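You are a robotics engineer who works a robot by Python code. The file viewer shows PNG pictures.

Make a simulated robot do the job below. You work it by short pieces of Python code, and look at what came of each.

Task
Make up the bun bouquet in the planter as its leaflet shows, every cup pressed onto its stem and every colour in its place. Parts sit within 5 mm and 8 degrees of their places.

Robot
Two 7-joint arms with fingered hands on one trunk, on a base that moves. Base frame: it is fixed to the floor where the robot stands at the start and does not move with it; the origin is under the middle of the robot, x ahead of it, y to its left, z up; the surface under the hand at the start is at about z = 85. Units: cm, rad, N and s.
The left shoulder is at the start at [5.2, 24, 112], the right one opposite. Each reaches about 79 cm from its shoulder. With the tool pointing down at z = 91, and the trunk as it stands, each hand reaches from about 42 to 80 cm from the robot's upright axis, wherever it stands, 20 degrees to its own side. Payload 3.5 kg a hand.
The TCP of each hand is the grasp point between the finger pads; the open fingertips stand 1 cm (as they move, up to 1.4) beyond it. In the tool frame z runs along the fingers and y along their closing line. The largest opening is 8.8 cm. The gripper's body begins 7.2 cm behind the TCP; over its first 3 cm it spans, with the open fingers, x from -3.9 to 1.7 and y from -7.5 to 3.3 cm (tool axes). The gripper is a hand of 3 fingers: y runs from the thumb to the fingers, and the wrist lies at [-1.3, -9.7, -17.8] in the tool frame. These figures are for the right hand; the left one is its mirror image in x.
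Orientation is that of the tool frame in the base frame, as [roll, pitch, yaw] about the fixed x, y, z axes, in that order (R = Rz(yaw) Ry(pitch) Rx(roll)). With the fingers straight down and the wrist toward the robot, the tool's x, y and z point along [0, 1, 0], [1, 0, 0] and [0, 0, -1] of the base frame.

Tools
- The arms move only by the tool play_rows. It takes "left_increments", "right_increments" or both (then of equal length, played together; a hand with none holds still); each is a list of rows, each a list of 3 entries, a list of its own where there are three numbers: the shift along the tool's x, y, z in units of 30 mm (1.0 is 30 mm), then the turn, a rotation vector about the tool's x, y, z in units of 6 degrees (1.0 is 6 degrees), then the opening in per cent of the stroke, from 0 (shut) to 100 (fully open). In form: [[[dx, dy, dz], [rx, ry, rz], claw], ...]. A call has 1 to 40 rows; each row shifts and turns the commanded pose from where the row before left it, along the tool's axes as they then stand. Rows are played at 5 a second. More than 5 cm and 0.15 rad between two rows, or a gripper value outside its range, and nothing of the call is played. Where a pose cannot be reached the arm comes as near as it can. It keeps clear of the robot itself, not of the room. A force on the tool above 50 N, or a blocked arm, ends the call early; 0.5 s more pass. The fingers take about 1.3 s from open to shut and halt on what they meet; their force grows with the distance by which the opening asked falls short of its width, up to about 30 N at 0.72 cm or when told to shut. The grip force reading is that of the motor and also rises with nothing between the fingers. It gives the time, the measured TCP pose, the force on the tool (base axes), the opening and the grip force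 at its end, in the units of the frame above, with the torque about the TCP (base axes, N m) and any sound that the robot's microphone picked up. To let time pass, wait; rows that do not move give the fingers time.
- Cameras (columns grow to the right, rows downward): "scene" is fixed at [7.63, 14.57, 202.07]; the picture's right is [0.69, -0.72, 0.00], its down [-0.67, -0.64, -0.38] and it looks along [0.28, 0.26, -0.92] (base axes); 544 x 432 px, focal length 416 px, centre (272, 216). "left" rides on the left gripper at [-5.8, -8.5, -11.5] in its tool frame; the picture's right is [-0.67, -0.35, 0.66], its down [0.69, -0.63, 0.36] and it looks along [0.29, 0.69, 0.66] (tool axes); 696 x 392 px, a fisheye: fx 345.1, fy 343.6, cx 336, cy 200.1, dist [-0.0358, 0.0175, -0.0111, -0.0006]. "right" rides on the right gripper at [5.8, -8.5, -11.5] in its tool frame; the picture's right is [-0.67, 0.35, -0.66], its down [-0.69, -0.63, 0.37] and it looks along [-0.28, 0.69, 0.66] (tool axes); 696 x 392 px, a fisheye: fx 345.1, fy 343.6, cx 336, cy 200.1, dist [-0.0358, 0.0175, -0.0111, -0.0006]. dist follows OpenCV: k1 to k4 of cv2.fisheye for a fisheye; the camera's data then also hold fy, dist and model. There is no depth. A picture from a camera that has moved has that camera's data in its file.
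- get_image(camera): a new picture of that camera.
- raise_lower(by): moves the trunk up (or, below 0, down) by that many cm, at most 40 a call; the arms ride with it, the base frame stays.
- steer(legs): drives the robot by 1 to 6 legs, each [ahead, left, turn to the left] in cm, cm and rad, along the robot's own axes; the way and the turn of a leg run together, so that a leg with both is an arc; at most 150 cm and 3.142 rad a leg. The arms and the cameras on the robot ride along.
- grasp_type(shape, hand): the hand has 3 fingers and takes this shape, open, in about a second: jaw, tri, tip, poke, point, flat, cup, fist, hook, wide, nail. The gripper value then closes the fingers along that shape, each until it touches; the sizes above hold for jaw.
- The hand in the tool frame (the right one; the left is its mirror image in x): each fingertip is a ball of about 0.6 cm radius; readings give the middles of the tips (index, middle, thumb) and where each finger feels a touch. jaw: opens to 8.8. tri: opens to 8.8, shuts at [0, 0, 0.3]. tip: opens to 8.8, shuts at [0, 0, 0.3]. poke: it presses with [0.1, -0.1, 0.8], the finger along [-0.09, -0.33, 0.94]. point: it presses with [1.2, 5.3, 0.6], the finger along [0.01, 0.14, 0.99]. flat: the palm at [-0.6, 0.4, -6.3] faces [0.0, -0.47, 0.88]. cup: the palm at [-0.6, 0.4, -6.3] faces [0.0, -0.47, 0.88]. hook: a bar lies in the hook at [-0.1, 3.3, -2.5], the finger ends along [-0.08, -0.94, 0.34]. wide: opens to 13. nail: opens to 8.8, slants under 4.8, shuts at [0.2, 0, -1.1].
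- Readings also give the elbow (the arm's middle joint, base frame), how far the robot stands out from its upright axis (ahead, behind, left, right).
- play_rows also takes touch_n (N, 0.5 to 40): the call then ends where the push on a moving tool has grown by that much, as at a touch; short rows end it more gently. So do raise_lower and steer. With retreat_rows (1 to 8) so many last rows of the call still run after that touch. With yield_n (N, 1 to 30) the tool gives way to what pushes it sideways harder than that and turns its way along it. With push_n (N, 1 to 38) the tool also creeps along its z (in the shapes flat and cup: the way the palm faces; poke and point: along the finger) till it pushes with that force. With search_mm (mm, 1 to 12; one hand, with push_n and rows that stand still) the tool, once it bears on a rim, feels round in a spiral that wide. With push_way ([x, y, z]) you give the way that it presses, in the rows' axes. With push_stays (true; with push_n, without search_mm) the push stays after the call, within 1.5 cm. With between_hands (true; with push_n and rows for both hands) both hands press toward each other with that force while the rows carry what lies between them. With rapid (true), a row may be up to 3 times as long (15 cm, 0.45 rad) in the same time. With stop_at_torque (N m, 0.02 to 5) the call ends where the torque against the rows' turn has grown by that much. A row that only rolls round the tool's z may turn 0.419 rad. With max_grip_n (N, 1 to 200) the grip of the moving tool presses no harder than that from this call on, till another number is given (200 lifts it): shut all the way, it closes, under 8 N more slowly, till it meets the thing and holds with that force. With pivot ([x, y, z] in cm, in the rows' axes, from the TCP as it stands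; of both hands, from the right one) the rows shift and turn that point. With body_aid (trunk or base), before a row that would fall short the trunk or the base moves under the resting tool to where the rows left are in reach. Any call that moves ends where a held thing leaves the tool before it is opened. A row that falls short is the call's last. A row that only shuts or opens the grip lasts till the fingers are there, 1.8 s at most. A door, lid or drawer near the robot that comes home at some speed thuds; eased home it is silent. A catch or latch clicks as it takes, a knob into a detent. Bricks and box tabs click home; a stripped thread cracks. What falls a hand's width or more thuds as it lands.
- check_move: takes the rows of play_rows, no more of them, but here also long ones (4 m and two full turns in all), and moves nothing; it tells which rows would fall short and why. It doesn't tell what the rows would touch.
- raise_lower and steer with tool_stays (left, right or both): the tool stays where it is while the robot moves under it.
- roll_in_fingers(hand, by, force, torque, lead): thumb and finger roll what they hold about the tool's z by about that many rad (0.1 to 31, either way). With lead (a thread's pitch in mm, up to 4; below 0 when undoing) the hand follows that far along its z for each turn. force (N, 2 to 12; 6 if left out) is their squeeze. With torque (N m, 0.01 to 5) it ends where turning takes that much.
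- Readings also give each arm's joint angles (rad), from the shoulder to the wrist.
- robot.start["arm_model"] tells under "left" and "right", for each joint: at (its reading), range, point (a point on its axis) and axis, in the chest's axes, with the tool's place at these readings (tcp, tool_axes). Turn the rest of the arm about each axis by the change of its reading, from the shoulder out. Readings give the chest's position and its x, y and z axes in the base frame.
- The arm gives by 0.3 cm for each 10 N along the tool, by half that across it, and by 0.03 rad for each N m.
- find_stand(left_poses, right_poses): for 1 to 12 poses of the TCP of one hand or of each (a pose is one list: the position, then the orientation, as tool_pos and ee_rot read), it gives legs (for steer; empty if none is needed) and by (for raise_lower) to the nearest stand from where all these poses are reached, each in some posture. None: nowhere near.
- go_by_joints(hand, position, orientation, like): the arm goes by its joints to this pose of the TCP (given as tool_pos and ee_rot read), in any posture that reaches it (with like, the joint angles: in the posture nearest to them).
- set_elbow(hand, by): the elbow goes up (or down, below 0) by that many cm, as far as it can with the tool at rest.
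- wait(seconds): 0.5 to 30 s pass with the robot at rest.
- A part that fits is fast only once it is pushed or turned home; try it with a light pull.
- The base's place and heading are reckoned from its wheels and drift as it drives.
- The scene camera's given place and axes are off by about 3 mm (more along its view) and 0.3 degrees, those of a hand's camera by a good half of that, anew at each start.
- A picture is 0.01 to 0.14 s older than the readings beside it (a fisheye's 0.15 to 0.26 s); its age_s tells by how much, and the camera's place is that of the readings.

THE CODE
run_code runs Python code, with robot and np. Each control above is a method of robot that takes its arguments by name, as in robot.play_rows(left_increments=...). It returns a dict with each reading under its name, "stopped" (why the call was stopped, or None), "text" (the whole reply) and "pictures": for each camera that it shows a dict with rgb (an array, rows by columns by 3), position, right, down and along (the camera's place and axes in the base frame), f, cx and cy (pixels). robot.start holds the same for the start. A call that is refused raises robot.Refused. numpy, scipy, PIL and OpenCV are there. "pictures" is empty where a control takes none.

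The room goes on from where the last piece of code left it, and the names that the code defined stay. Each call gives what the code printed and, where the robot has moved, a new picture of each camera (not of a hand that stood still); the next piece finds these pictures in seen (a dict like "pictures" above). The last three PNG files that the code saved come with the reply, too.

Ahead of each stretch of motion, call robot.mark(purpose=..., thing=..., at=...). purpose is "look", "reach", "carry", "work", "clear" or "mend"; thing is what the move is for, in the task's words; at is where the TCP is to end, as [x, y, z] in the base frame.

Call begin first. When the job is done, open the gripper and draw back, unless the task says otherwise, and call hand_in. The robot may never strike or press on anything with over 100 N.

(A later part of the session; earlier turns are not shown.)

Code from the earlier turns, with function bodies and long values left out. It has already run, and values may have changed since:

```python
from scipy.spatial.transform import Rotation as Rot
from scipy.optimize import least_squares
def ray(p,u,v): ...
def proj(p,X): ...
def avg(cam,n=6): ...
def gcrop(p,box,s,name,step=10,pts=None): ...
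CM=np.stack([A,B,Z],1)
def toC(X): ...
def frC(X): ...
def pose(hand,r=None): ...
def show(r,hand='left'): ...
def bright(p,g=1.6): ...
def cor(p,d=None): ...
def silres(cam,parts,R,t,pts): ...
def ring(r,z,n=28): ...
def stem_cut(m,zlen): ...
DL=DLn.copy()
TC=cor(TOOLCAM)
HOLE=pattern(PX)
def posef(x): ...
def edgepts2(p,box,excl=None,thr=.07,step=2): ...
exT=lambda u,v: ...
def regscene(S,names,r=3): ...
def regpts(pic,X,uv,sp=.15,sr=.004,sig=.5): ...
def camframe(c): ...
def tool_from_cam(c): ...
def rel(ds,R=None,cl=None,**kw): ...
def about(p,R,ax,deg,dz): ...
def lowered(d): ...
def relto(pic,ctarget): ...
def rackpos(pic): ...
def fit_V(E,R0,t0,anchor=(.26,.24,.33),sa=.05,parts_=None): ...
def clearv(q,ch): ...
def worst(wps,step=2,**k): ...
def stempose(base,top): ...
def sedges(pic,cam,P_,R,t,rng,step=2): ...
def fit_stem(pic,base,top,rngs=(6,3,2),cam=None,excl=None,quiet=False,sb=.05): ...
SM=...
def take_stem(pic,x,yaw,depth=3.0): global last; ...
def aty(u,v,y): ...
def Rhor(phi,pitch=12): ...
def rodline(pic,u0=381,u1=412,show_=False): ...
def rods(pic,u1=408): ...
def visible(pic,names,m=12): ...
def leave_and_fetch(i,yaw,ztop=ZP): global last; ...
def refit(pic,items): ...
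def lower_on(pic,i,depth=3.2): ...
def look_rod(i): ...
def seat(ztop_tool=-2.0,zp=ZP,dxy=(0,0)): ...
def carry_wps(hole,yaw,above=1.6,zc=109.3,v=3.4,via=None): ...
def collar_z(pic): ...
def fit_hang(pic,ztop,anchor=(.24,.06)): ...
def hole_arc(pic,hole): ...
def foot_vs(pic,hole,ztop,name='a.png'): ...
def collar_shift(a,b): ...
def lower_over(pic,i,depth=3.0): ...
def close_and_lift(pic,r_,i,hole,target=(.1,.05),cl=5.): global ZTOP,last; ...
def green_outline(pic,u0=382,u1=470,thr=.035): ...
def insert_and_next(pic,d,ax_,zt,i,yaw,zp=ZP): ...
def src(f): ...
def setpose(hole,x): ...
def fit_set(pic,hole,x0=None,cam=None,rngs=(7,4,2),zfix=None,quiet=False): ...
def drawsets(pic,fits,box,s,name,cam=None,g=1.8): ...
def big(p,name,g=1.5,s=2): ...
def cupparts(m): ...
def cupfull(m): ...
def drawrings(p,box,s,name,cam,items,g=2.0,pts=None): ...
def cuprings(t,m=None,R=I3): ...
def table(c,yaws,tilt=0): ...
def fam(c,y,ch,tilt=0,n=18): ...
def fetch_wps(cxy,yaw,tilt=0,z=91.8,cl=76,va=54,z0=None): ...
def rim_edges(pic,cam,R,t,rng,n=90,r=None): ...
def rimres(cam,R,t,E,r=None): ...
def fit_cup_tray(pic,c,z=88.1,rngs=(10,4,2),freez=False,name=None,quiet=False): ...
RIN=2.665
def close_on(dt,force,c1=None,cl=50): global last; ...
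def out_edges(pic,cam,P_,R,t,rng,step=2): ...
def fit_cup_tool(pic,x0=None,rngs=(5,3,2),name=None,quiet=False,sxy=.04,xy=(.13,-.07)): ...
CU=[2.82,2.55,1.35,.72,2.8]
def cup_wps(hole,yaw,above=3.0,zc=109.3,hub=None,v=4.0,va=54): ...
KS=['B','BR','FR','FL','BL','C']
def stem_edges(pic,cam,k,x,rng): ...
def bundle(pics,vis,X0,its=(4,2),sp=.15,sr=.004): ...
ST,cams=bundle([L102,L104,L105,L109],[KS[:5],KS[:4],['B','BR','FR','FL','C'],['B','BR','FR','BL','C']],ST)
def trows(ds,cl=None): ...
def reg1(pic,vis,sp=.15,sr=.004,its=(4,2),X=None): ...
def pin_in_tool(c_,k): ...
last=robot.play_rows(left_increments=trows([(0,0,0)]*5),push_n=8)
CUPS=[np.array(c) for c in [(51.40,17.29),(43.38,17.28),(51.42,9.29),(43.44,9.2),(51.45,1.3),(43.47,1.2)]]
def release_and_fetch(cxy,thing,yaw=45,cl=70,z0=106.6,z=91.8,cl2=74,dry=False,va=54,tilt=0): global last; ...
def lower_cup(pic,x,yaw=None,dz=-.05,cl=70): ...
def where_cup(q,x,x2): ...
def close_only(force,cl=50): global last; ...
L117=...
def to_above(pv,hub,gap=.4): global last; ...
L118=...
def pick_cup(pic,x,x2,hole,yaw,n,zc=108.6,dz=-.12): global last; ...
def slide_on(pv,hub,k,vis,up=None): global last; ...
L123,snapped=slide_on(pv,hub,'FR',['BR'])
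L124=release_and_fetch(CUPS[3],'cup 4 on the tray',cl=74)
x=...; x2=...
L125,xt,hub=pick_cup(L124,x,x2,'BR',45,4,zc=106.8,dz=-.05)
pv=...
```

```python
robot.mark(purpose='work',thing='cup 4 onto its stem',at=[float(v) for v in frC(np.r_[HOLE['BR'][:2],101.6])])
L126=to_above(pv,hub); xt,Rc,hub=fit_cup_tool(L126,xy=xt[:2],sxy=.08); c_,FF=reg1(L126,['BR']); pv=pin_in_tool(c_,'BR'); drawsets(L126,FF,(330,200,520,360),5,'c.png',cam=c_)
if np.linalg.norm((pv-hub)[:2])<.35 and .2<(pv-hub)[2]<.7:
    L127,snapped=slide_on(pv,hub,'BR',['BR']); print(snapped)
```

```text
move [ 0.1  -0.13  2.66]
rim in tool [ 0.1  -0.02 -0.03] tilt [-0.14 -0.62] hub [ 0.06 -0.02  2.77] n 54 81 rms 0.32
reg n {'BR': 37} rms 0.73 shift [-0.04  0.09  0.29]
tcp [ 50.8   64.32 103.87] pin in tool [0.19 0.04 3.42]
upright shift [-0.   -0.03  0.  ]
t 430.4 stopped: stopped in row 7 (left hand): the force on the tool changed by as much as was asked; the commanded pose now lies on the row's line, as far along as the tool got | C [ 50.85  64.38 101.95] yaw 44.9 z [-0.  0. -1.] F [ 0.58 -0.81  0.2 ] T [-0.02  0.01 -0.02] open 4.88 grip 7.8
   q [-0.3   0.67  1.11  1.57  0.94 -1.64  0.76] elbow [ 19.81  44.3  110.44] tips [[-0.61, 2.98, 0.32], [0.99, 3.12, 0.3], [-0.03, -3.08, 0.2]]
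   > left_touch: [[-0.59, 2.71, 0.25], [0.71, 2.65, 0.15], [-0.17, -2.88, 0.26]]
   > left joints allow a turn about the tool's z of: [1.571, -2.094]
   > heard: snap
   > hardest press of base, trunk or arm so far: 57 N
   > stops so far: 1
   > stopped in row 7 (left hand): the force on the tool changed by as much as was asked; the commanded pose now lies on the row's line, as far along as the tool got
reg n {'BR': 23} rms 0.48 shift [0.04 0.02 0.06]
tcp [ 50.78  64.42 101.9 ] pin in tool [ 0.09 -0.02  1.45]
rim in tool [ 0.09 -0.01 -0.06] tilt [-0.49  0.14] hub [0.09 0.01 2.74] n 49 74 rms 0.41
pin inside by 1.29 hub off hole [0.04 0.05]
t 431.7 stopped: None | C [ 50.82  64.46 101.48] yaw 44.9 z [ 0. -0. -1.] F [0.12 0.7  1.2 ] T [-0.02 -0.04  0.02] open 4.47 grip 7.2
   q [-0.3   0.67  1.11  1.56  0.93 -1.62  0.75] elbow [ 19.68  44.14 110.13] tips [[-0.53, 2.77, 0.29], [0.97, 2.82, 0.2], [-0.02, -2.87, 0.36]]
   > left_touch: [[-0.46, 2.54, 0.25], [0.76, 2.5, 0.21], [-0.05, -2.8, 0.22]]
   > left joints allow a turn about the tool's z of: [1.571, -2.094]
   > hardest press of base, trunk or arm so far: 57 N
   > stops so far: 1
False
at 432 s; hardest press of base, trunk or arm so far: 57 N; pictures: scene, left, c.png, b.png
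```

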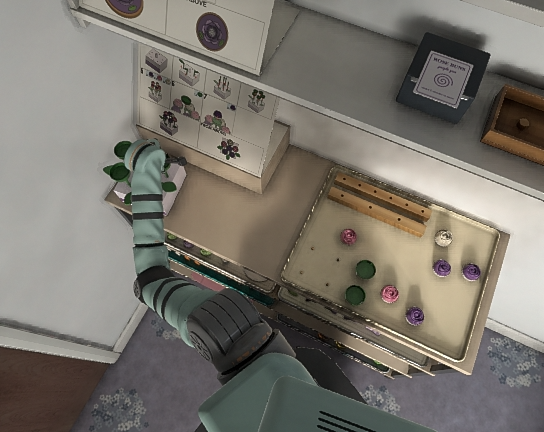

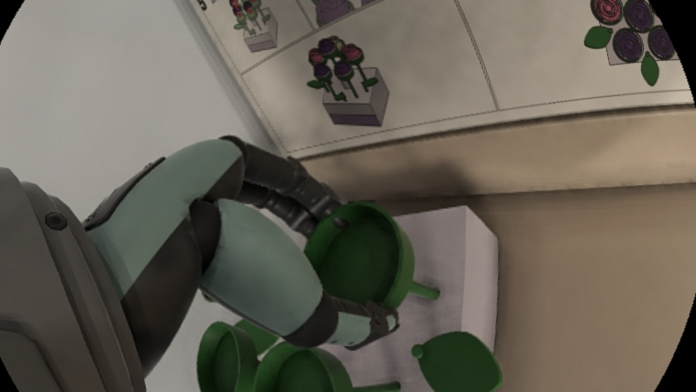

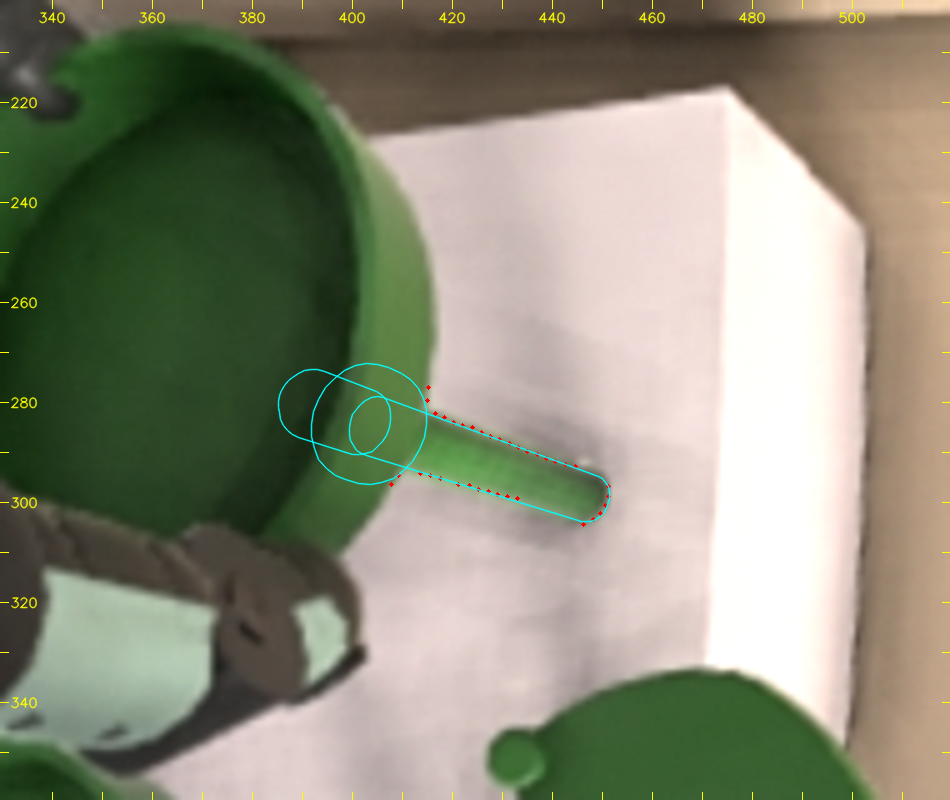

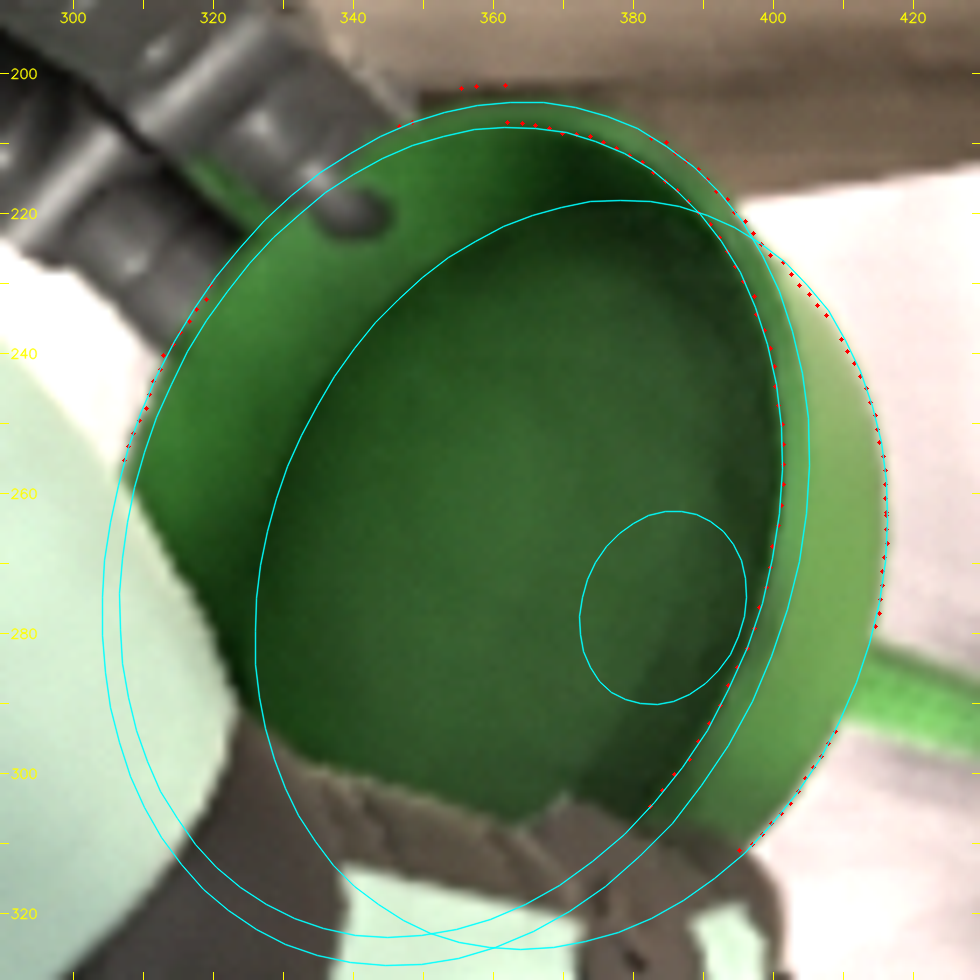

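```python
def slide_on(pv,hub,k,vis,up=None):
    global last
    d=pv-hub; gap=d[2]; Rt_=pose('left')[1]
    u=Rt_.T@frC(np.r_[HOLE[k][:2]-ST[k][:2],0]) if up is None else np.array(up); print('upright shift',u)
    if np.linalg.norm(u)<.1: u=u*0
    last=robot.play_rows(left_increments=trows([(d[0]*.7,d[1]*.7,.04),(d[0]*.3,d[1]*.3,.1),(0,0,gap-.14+.05),(0,0,.3),(0,0,.3),(u[0]*.5,u[1]*.5,.3),(u[0]*.5,u[1]*.5,.25),(0,0,.2),(0,0,.15)]),touch_n=3.5); show(last)
    sn='snap' in last['text']
    q=avg('left',3); c_,FF=reg1(q,vis,its=(3,)); pv2=pin_in_tool(c_,k); xt,Rc,h2=fit_cup_tool(q,xy=hub[:2],sxy=.08,name='b.png')
    pt_,Rt_=tool_from_cam(c_); print('pin inside by %.2f'%(h2[2]-pv2[2]),'hub off hole',toC(pt_+Rt_@h2)[:2]-HOLE[k][:2])
    if sn: return q,True
    if h2[2]-pv2[2]<.6 or np.degrees(np.linalg.norm(xt[3:]))>5: return q,False
    last=robot.play_rows(left_increments=trows([(0,0,0)]*4),push_n=7.5); show(last)
    return q,'snap' in last['text']
CUPS[4]=np.array([51.33,1.27]); CUPS[5]=np.array([43.27,1.22])
L128=release_and_fetch(CUPS[5],'cup 5 on the tray',cl=74,z0=105.5)
if L128: x=fit_cup_tray(L128,CUPS[5],z=88.1,freez=True,name='a.png'); x2=fit_cup_tray(L128,CUPS[4],z=88.1,freez=True); S22=avg('scene',6); gcrop(bright(S22,1.3),(95,130,205,230),9,'b.png')
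```

```text
worst-case clearance 6.1 fore-shelf at [ 50.53  51.51 106.2 ]
(True, 25)
t 433.4 stopped: None | C [ 50.67  64.48 101.34] yaw 44.9 z [-0.  0. -1.] F [0.34 0.73 0.4 ] T [ 0.01 -0.01  0.01] open 6.48 grip 0.0
   q [-0.3   0.67  1.11  1.56  0.93 -1.62  0.75] elbow [ 19.84  43.95 109.99] tips [[-0.47, 3.84, 0.28], [0.85, 3.86, 0.28], [0.0, -3.86, 0.2]]
   > left joints allow a turn about the tool's z of: [1.571, -2.094]
   > hardest press of base, trunk or arm so far: 57 N
   > stops so far: 1
t 439.2 stopped: None | C [43.54  1.26 91.7 ] yaw 44.9 z [-0.  0. -1.] F [-0.09 -0.6  -0.3 ] T [ 0.04  0.02 -0.02] open 6.53 grip 0.0
   q [ 0.07 -0.03 -0.5   1.9   0.41 -2.66  2.59] elbow [ 20.35  18.43 101.42] tips [[-0.47, 3.84, 0.28], [0.89, 3.9, 0.44], [-0.01, -3.95, 0.16]]
   > left joints allow a turn about the tool's z of: [2.443, -0.175]
   > hardest press of base, trunk or arm so far: 57 N
   > stops so far: 1
cup [43.37  1.26 88.13] n 49 rms 0.44
cup [51.42  1.31 88.05] n 56 rms 0.59
at 439 s; hardest press of base, trunk or arm so far: 57 N; pictures: scene, left, a.png, b.png
```

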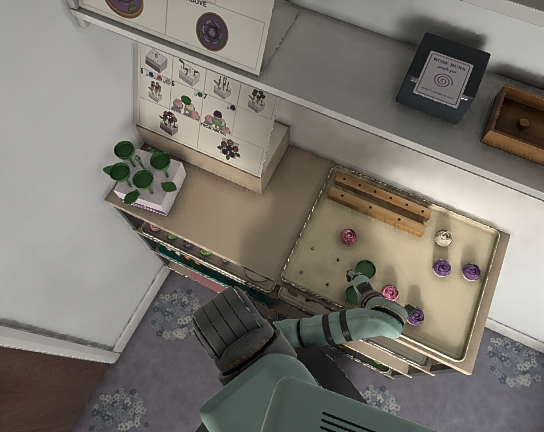

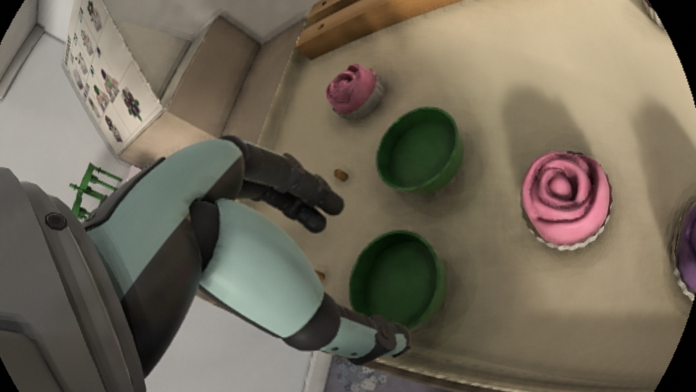

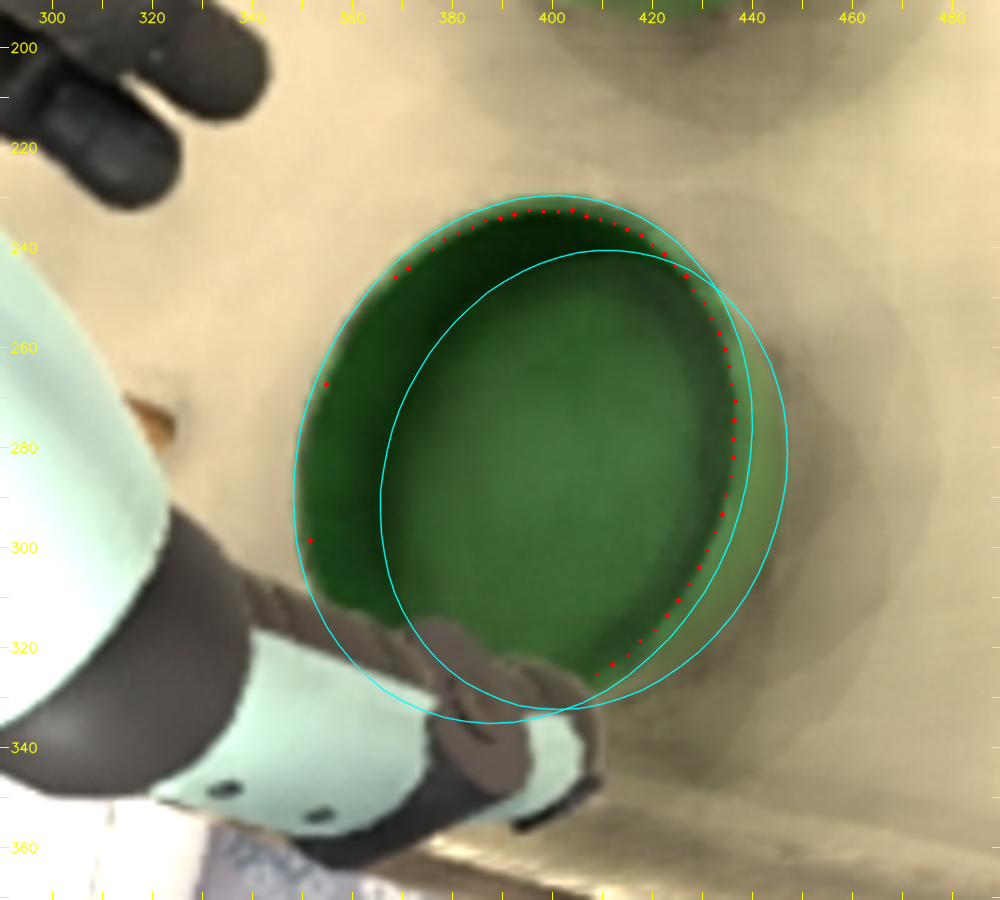

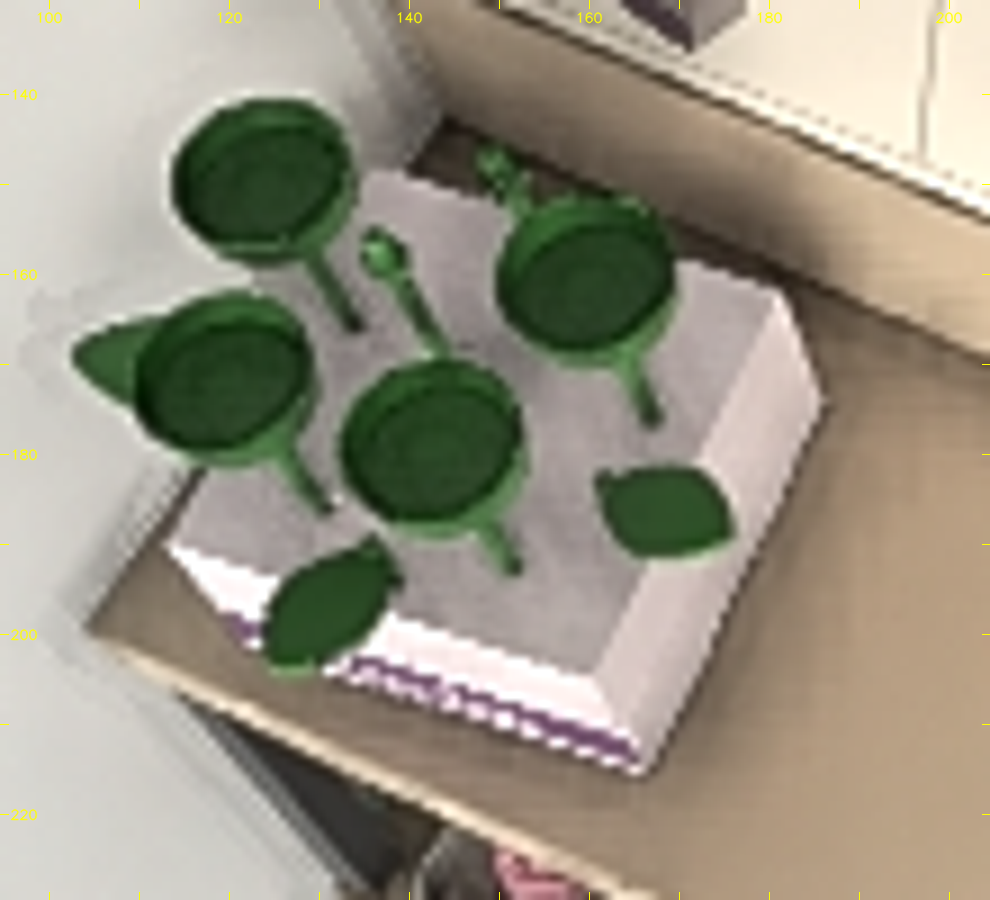

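```python
def at_x(u,v,xx):
    d=ray(TC,u,v); o=np.array(TC['position']); return o+d*(xx-o[0])/d[0]
gcrop(bright(L128,1.8),(230,230,430,380),6,'a.png')
for u,v in [(381,330),(345,357),(358,364),(392,357),(410,346),(315,349),(285,340),(305,322),(352,335)]: print((u,v),at_x(u,v,-.5),at_x(u,v,0),at_x(u,v,.5))
print(proj(TC,np.array([0,-3.95,.25])))
```

```text
(381, 330) [-0.5  -4.05 -1.32] [ 0.   -3.63 -0.36] [ 0.5  -3.21  0.59]
(345, 357) [-0.5  -5.22 -3.94] [ 0.   -4.92 -3.23] [ 0.5  -4.61 -2.53]
(358, 364) [-0.5  -5.45 -3.5 ] [ 0.   -5.16 -2.75] [ 0.5  -4.88 -2.  ]
(392, 357) [-0.5  -5.19 -1.5 ] [ 0.   -4.88 -0.56] [ 0.5  -4.57  0.38]
(410, 346) [-0.5  -4.69  0.17] [ 0.   -4.33  1.26] [ 0.5  -3.98  2.36]
(315, 349) [-0.5  -5.02 -5.02] [ 0.   -4.7  -4.41] [ 0.5  -4.37 -3.81]
(285, 340) [-0.5  -4.85 -5.95] [ 0.   -4.51 -5.44] [ 0.5  -4.16 -4.92]
(305, 322) [-0.5  -4.17 -5.01] [ 0.   -3.77 -4.4 ] [ 0.5  -3.36 -3.8 ]
(352, 335) [-0.5  -4.4  -3.15] [ 0.   -4.02 -2.36] [ 0.5  -3.64 -1.58]
[393.09 337.55]
at 439 s; hardest press of base, trunk or arm so far: 57 N; pictures: a.png
```

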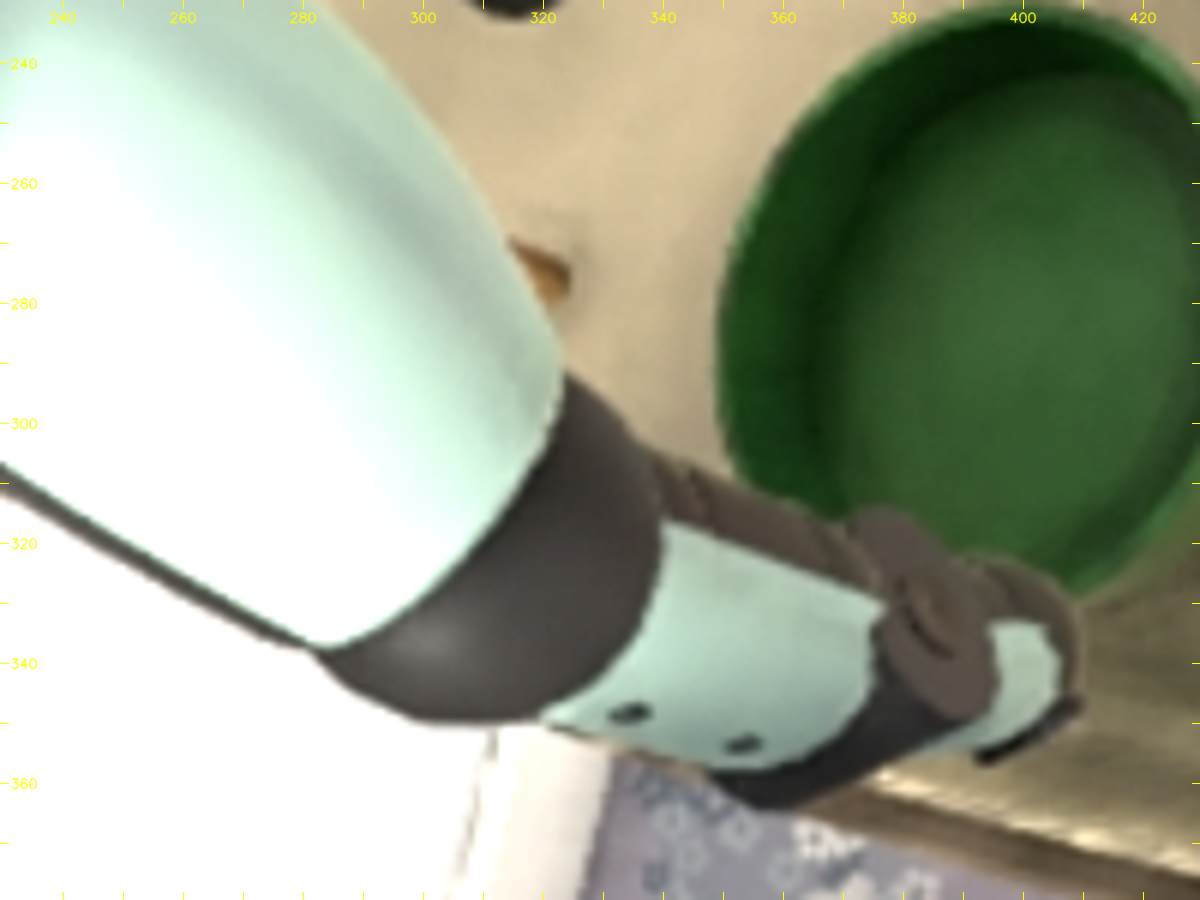

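```python
L129,xt,hub=pick_cup(L128,x,x2,'B',25,5,zc=107.6,dz=-.15)
if xt is not None:
    c_,FF=reg1(L129,['B','C'],its=(7,4,2)); pv=pin_in_tool(c_,'B'); drawsets(L129,FF,(300,150,600,390),4,'c.png',cam=c_)
    xf,_=fit_set(L129,'B',x0=ST['B'],cam=c_,zfix=100.45)
```

```text
cup in tool via neighbour [-0.07 -0.08  0.11]
off [-0.14 -0.03  0.26]
t 442.5 stopped: None | C [43.37  1.34 87.8 ] yaw 44.9 z [-0.  0. -1.] F [-1.01 -0.2   1.  ] T [-0.02 -0.    0.  ] open 4.85 grip 8.0
   q [ 0.07  0.02 -0.54  1.8   0.35 -2.49  2.58] elbow [ 20.98  19.83 101.27] tips [[-0.5, 3.04, 0.29], [0.89, 3.1, 0.31], [0.01, -3.12, 0.29]]
   > left_touch: [[-0.53, 2.71, 0.34], [0.65, 2.64, 0.28], [0.08, -2.64, 0.25]]
   > left joints allow a turn about the tool's z of: [6.283, -0.175]
   > hardest press of base, trunk or arm so far: 57 N
   > stops so far: 1
cup in tool via neighbour [ 0.09 -0.04 -0.4 ]
rim in tool [ 0.1  -0.   -0.44] tilt [ 0.81 -0.81] hub [ 0.06 -0.04  2.36] n 62 59 rms 0.30
worst-case clearance 5.9 fore-shelf at [ 52.95  48.42 106.43]
t 448.7 stopped: None | C [ 53.87  70.34 105.86] yaw 25.0 z [ 0.  0. -1.] F [-0.2   0.38 -0.6 ] T [-0.01  0.01  0.  ] open 4.77 grip 7.9
   q [-0.35  0.99  1.11  1.1   1.3  -1.44  0.2 ] elbow [ 23.16  48.92 117.92] tips [[-0.51, 3.13, 0.33], [0.89, 3.1, 0.31], [0.03, -2.97, 0.21]]
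   > left_touch: [[-0.52, 2.7, 0.33], [0.79, 2.68, 0.21], [-0.1, -2.56, 0.12]]
   > left joints allow a turn about the tool's z of: [0.698, -1.92]
   > hardest press of base, trunk or arm so far: 57 N
   > stops so far: 1
rim in tool [ 0.15  0.2  -0.2 ] tilt [-3.39  0.54] hub [0.17 0.36 2.59] n 31 71 rms 0.65
reg n {'B': 43, 'C': 29} rms 0.91 shift [0.27 0.24 0.04]
tcp [ 54.01  70.56 105.69] pin in tool [-0.18 -0.12  5.24]
B top [ 53.96  70.33 100.45] lean [ 0.05 -0.05] base off [-0.01  0.05] n 43 rms 0.64
at 449 s; hardest press of base, trunk or arm so far: 57 N; pictures: scene, left, a.png, b.png, c.png
```

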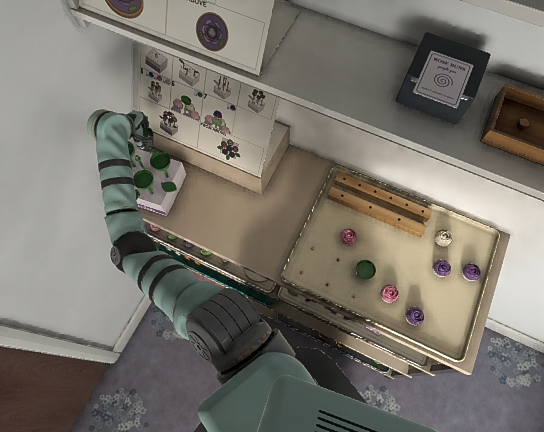

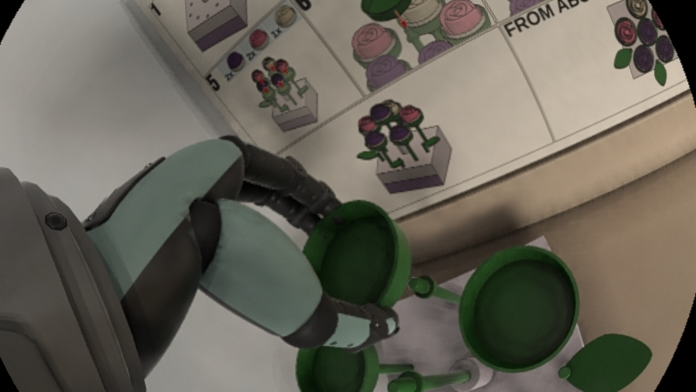

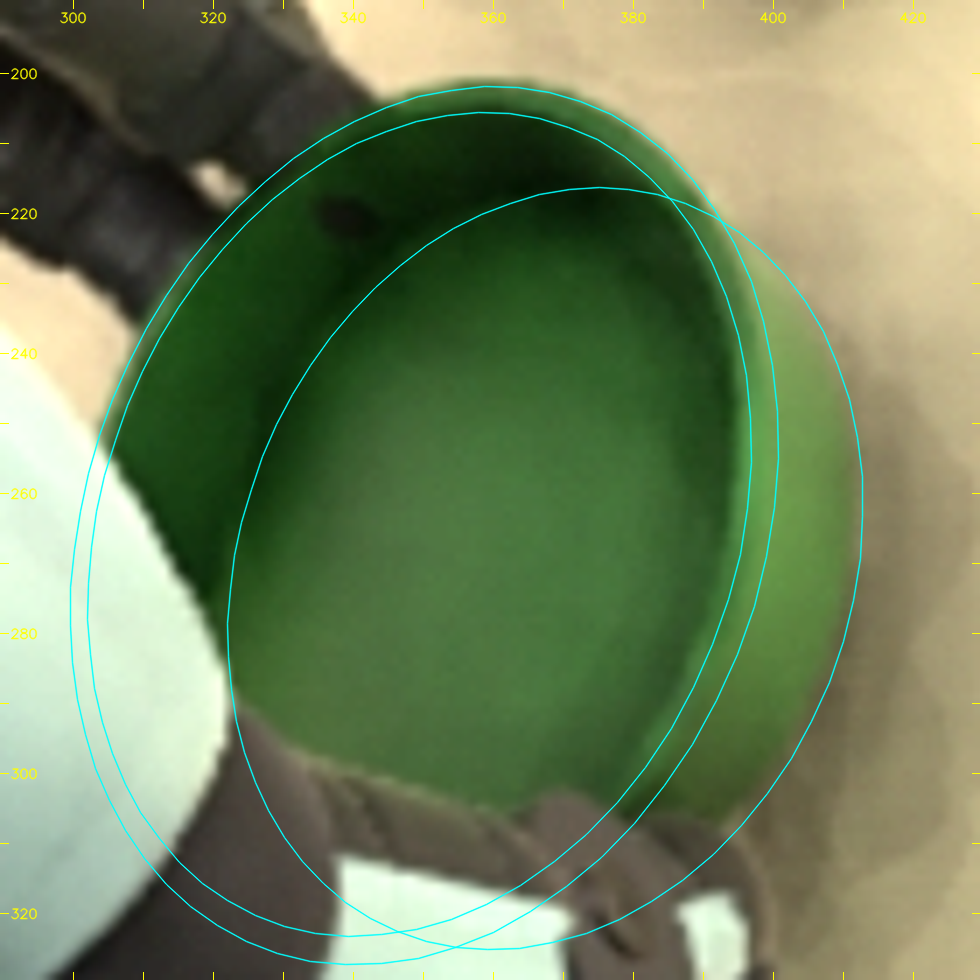

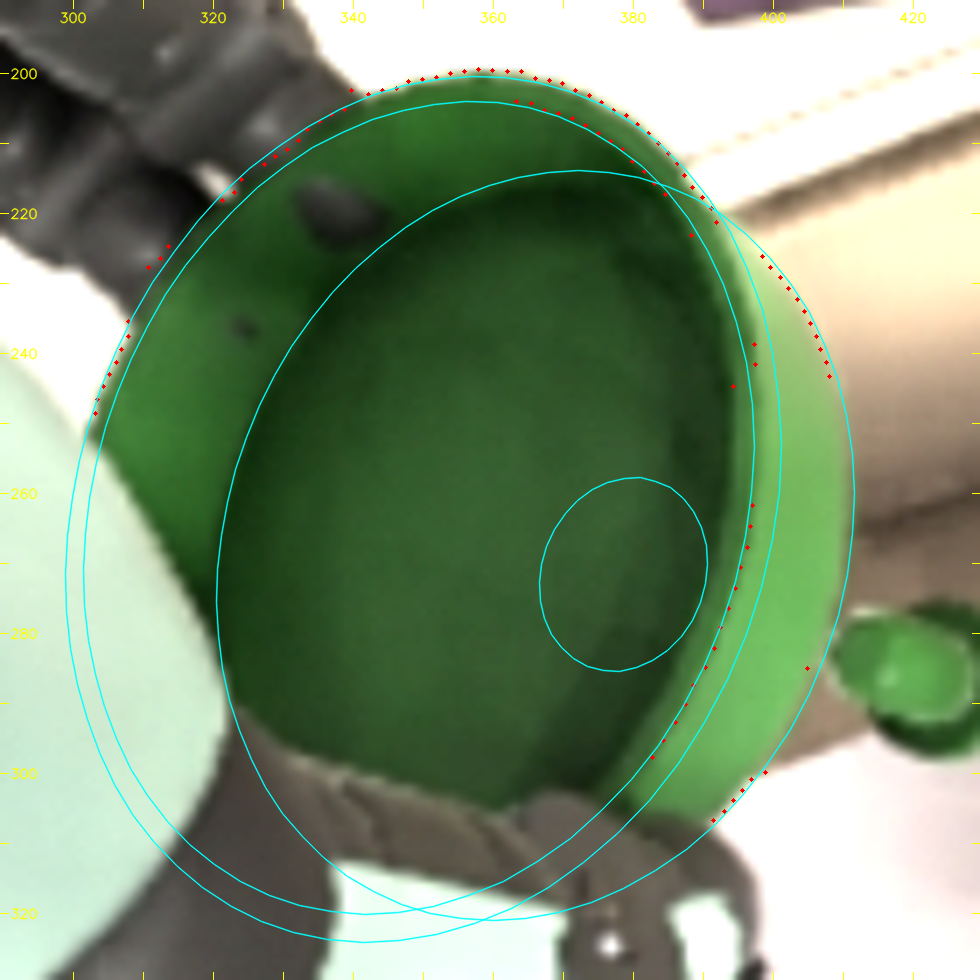

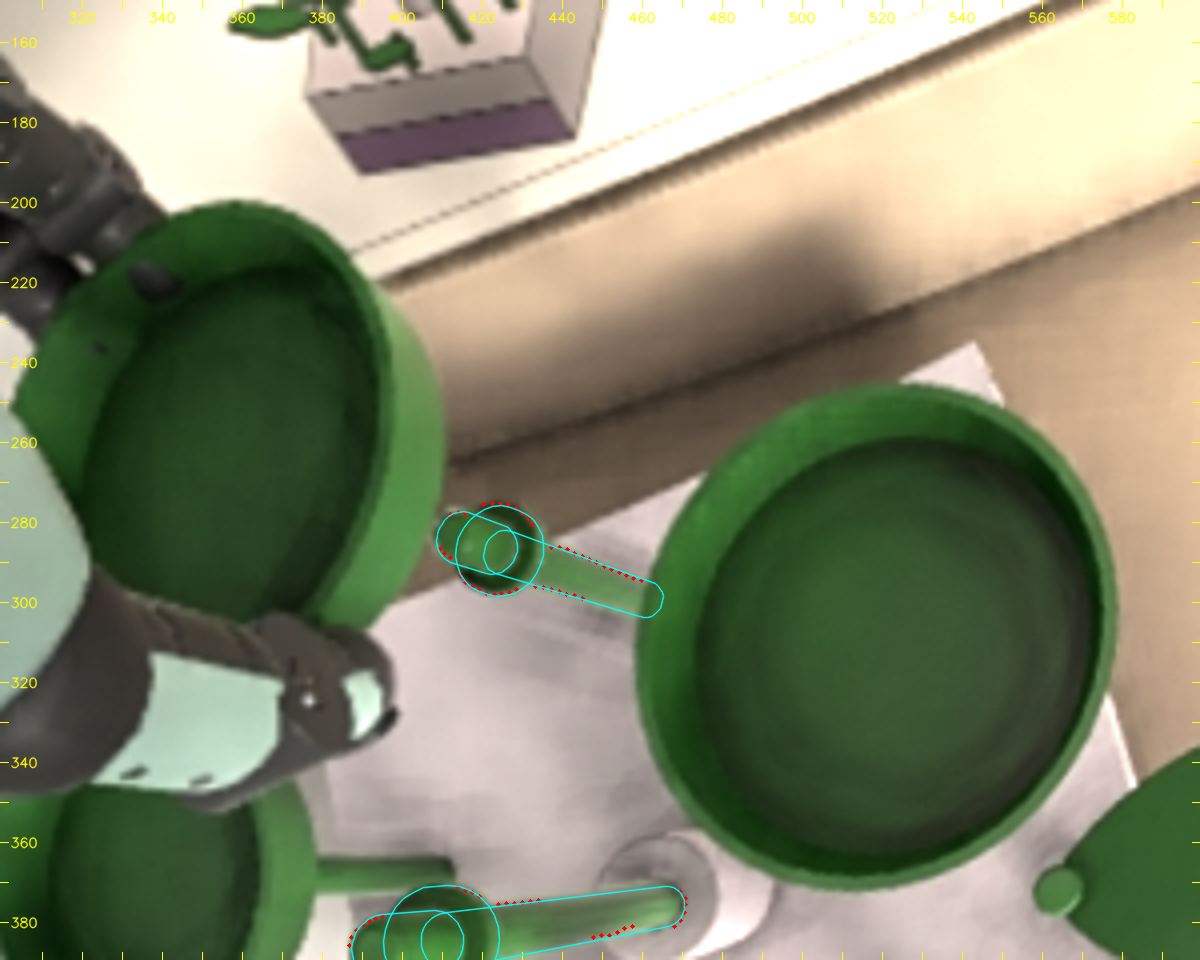

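```python
xt,Rc,hub=fit_cup_tool(L129,x0=[.1,0,-.55,0,0],xy=(.1,.0),sxy=.08,rngs=(2,1.5,1.5),name='a.png')
c_,FF=reg1(L129,['B'],its=(4,2)); pv=pin_in_tool(c_,'B')
```

```text
rim in tool [ 0.09  0.06 -0.48] tilt [ 0.6  -0.13] hub [0.08 0.03 2.32] n 46 68 rms 0.29
reg n {'B': 41} rms 0.59 shift [0.02 0.09 0.21]
tcp [ 53.86  70.42 105.91] pin in tool [-0.11  0.03  5.46]
at 449 s; hardest press of base, trunk or arm so far: 57 N; pictures: a.png
```

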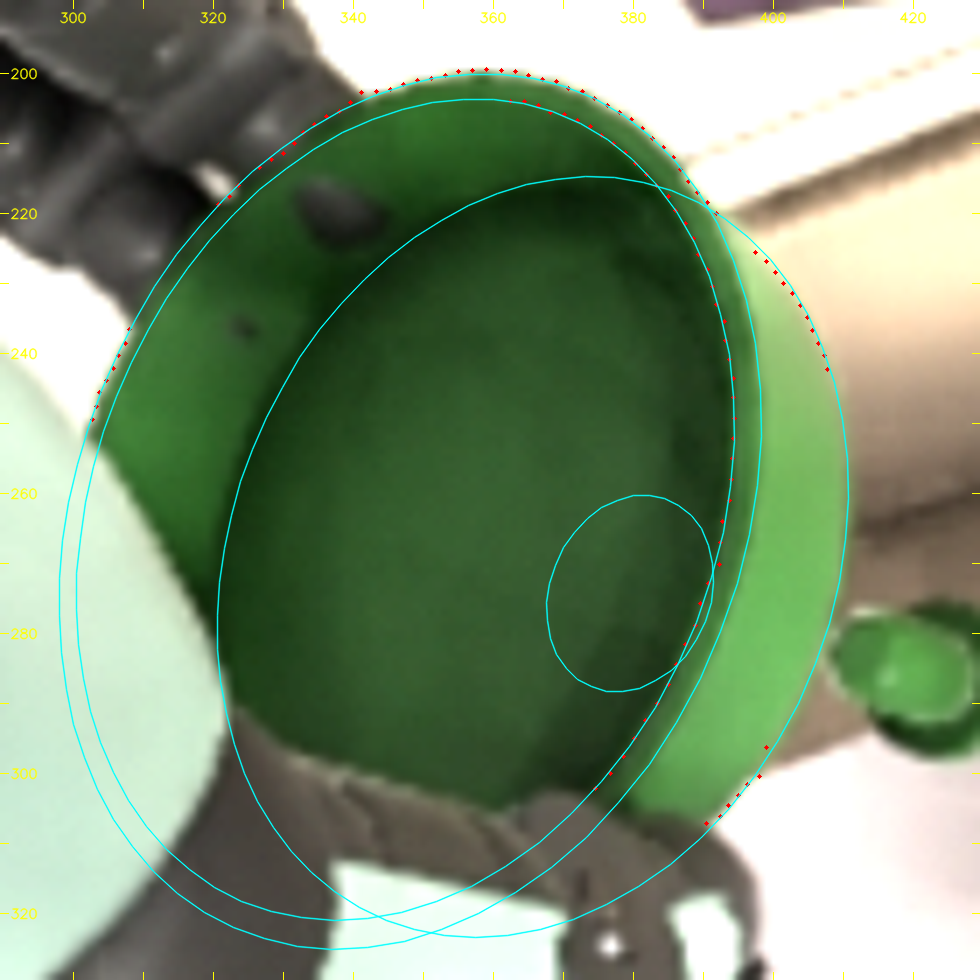

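```python
def cpose(x): return CM@Rot.from_rotvec([-x[4],x[3],0]).as_matrix() if False else (Rot.from_rotvec(frC([-x[4],x[3],0])).as_matrix(),frC(x[:3]))
def fit_cup_world(pic,cam,x0,rngs=(4,2,1.5),st=.02,sz=.3,name=None,quiet=False,box=None):
    x0=np.r_[x0[:3],0,0]; x=x0.copy()
    for i,rng in enumerate(rngs):
        E2=out_edges(pic,cam,cupparts(CU)[0],*cpose(x),rng); E=rim_edges(pic,cam,*cpose(x),min(rng,1.5),n=120) if i else np.zeros((0,2))
        s=least_squares(lambda x:np.r_[rimres(cam,*cpose(x),E)/1.,silres(cam,cupparts(CU),*cpose(x),E2)/1.,x[3:]/st,(x[2]-x0[2])/sz,(x[:2]-x0[:2])/.5],x,loss='soft_l1',x_scale=[.1,.1,.1,.02,.02]); x=s.x
    if not quiet: print('cup',x[:3],'lean deg',np.degrees(x[3:]),'n',len(E),len(E2),'rms %.2f'%np.sqrt(np.mean(s.fun**2)))
    if name:
        R,t=cpose(x); u,v=proj(cam,t).astype(int); drawrings(pic,box or (max(u-90,0),max(v-80,0),min(u+90,696),min(v+80,392)),5.5,name,cam,cuprings(t,R=R)[:2]+[ring(RIN,0,64)@R.T+t],2.2,np.vstack([E,E2]))
    return x
for p_ in (L117,L118):
    cc,_=reg1(p_,['B','BR','FR','FL','C']); fit_cup_world(p_,cc,np.r_[HOLE['BL'][:2],102.0],name='a.png')
xBR=fit_cup_world(L129,c_,np.r_[HOLE['BR'][:2],102.0],name='b.png')
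```

```text
reg n {'B': 48, 'BR': 25, 'FR': 24, 'FL': 42, 'C': 45} rms 0.57 shift [-0.08  0.03  0.13]
cup [ 49.47  75.54 101.94] lean deg [0.55 0.33] n 43 138 rms 0.23
reg n {'B': 60, 'BR': 32, 'FR': 27, 'FL': 28, 'C': 82} rms 0.70 shift [0.05 0.04 0.08]
cup [ 49.46  75.53 101.98] lean deg [0.63 0.61] n 64 145 rms 0.22
cup [ 50.84  64.44 102.15] lean deg [ 1.02 -0.33] n 81 178 rms 0.19
at 449 s; hardest press of base, trunk or arm so far: 57 N; pictures: a.png, b.png
```

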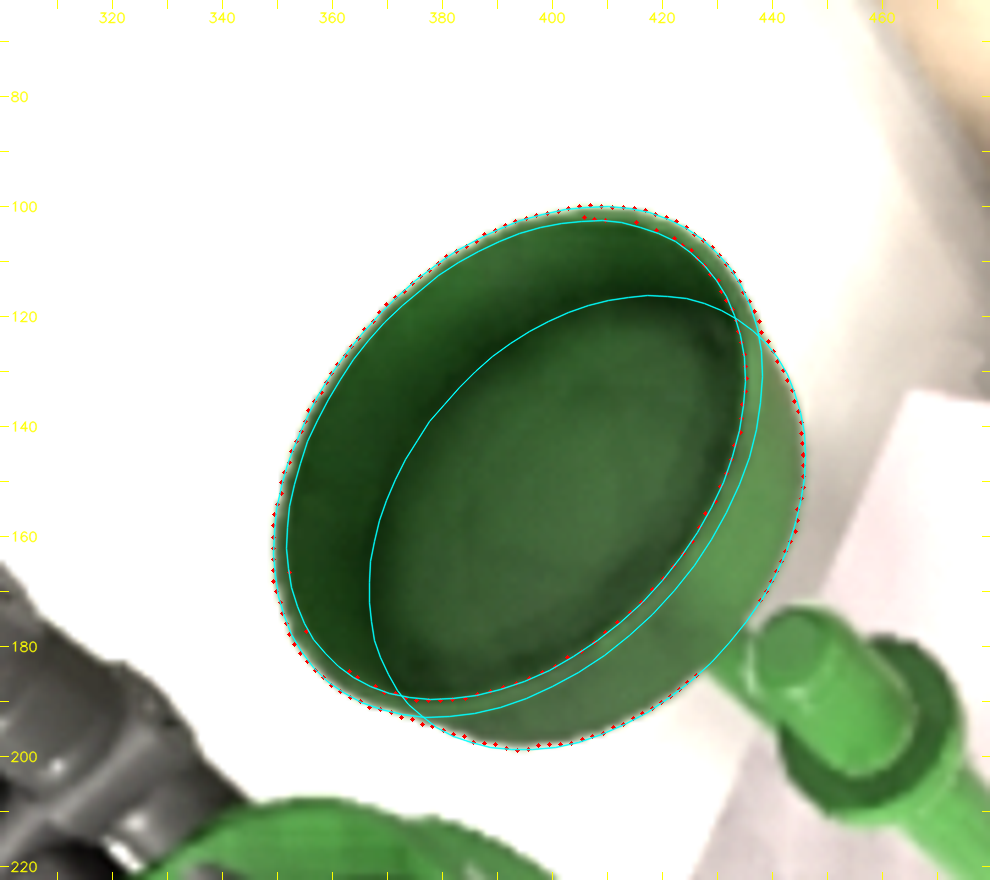

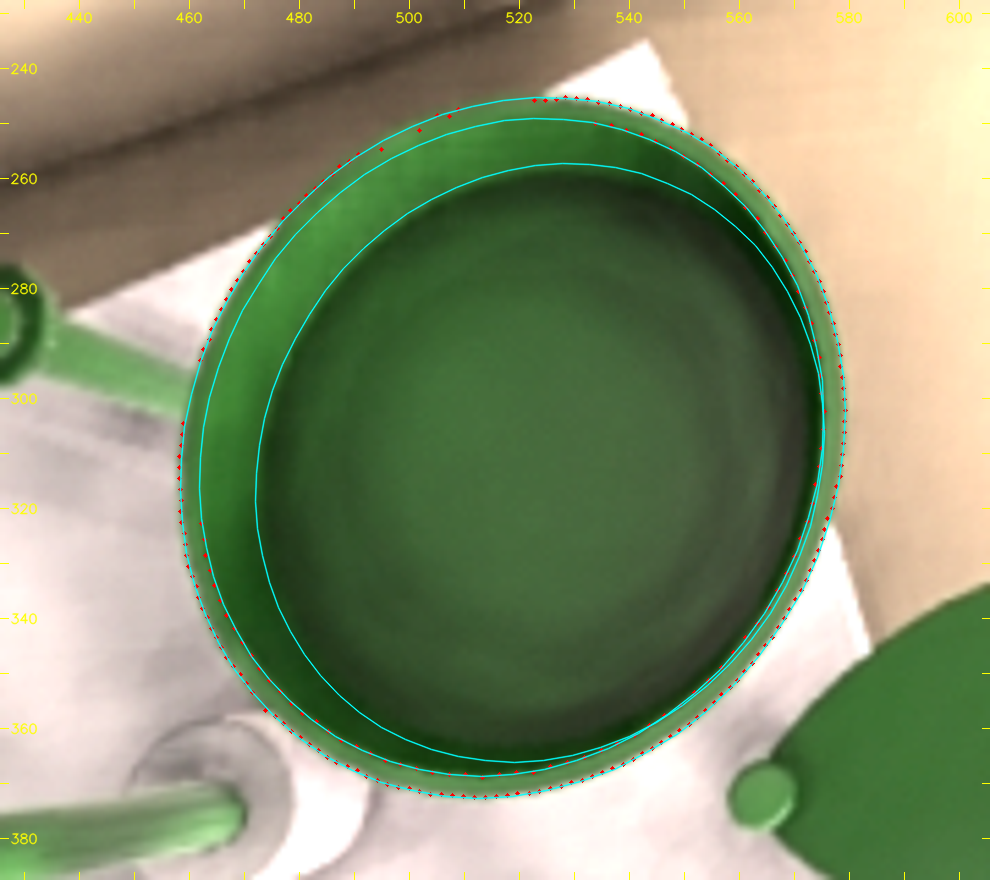

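```python
ZRIM=101.97
CP={k:np.r_[HOLE[k][:2],ZRIM,0,0] for k in KS}; CP['C'][2]=ZRIM+4.06
def reg2(pic,stems,cups,fixed=False,its=(4,2,1.5),sp=.15,sr=.004,quiet=False):
    y=np.r_[np.zeros(6),np.concatenate([CP[k][[0,1,3,4]] for k in cups])]; y0=y.copy()
    cx=lambda y,j:np.r_[y[6+4*j:8+4*j],CP[cups[j]][2],y[8+4*j:10+4*j]]
    for i,rng in enumerate(its):
        c_=cor(pic,DL+y[:6]); E={k:stem_edges(pic,c_,k,ST[k],rng) for k in stems}
        Eo=[out_edges(pic,c_,cupparts(CU)[0],*cpose(cx(y,j)),rng*(2 if i==0 else 1)) for j in range(len(cups))]
        def f(y):
            c_=cor(pic,DL+y[:6]); r=[y[:3]/sp,y[3:6]/sr]+[(silres(c_,stem_cut(SM,ST[k][2]-HOLE[k][2]),*setpose(k,ST[k]),e)-.19)/.7 for k,e in E.items() if len(e)]
            for j in range(len(cups)):
                r+=[(y[6+4*j:8+4*j]-y0[6+4*j:8+4*j])/(.01 if fixed else .3),(y[8+4*j:10+4*j]-y0[8+4*j:10+4*j])/(.003 if fixed else .02)]
                if len(Eo[j]): r.append(silres(c_,cupparts(CU),*cpose(cx(y,j)),Eo[j])/.8)
            return np.concatenate(r)
        s=least_squares(f,y,loss='soft_l1',x_scale=[.1]*3+[.003]*3+[.1,.1,.02,.02]*len(cups)); y=s.x
    c_=cor(pic,DL+y[:6]); out={k:cx(y,j) for j,k in enumerate(cups)}
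    if not quiet: print('reg n',{k:len(e) for k,e in E.items()},[len(e) for e in Eo],'rms %.2f'%np.sqrt(np.mean(s.fun**2)),'shift',toC(c_['position']-cor(pic)['position']),{k:(v[:2]-HOLE[k][:2],np.degrees(v[3:])) for k,v in out.items()})
    return c_,out
c_,o=reg2(L129,['B'],['BR']); pv=pin_in_tool(c_,'B'); CP['BR']=o['BR']
robot.mark(purpose='work',thing='cup 5 onto its stem',at=[float(v) for v in frC(np.r_[HOLE['B'][:2],101.5])])
L130=to_above(pv,hub); show(last); xt,Rc,hub=fit_cup_tool(L130,x0=xt,xy=xt[:2],sxy=.08,rngs=(2,1.5,1.5),name='a.png'); c_,o=reg2(L130,[],['BR'],fixed=True); pv=pin_in_tool(c_,'B')
```

```text
reg n {'B': 42} [178] rms 0.38 shift [0.03 0.18 0.03] {'BR': (array([0.21, 0.09]), array([ 0.91, -0.48]))}
tcp [ 53.9   70.51 105.75] pin in tool [-0.17 -0.05  5.3 ]
move [-0.25 -0.08  2.58]
t 449.8 stopped: None | C [ 53.96  69.99 103.19] yaw 25.0 z [ 0.  0. -1.] F [ 1.02 -0.43 -0.2 ] T [ 0.   -0.02 -0.01] open 4.77 grip 7.7
   q [-0.33  0.95  1.08  1.09  1.26 -1.38  0.17] elbow [ 23.34  48.23 116.72] tips [[-0.51, 3.13, 0.33], [0.89, 3.1, 0.31], [-0.09, -3.01, 0.21]]
   > left_touch: [[-0.52, 2.74, 0.28], [0.72, 2.78, 0.22], [-0.17, -2.6, 0.23]]
   > left joints allow a turn about the tool's z of: [0.698, -1.92]
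   > hardest press of base, trunk or arm so far: 57 N
   > stops so far: 1
rim in tool [ 0.04  0.05 -0.51] tilt [0.43 0.11] hub [0.04 0.03 2.29] n 48 73 rms 0.34
reg n {} [188] rms 0.19 shift [-0.01  0.14  0.11] {'BR': (array([0.21, 0.09]), array([ 0.92, -0.48]))}
tcp [ 53.98  70.05 103.25] pin in tool [0.28 0.07 2.8 ]
at 450 s; hardest press of base, trunk or arm so far: 57 N; pictures: scene, left, a.png
```

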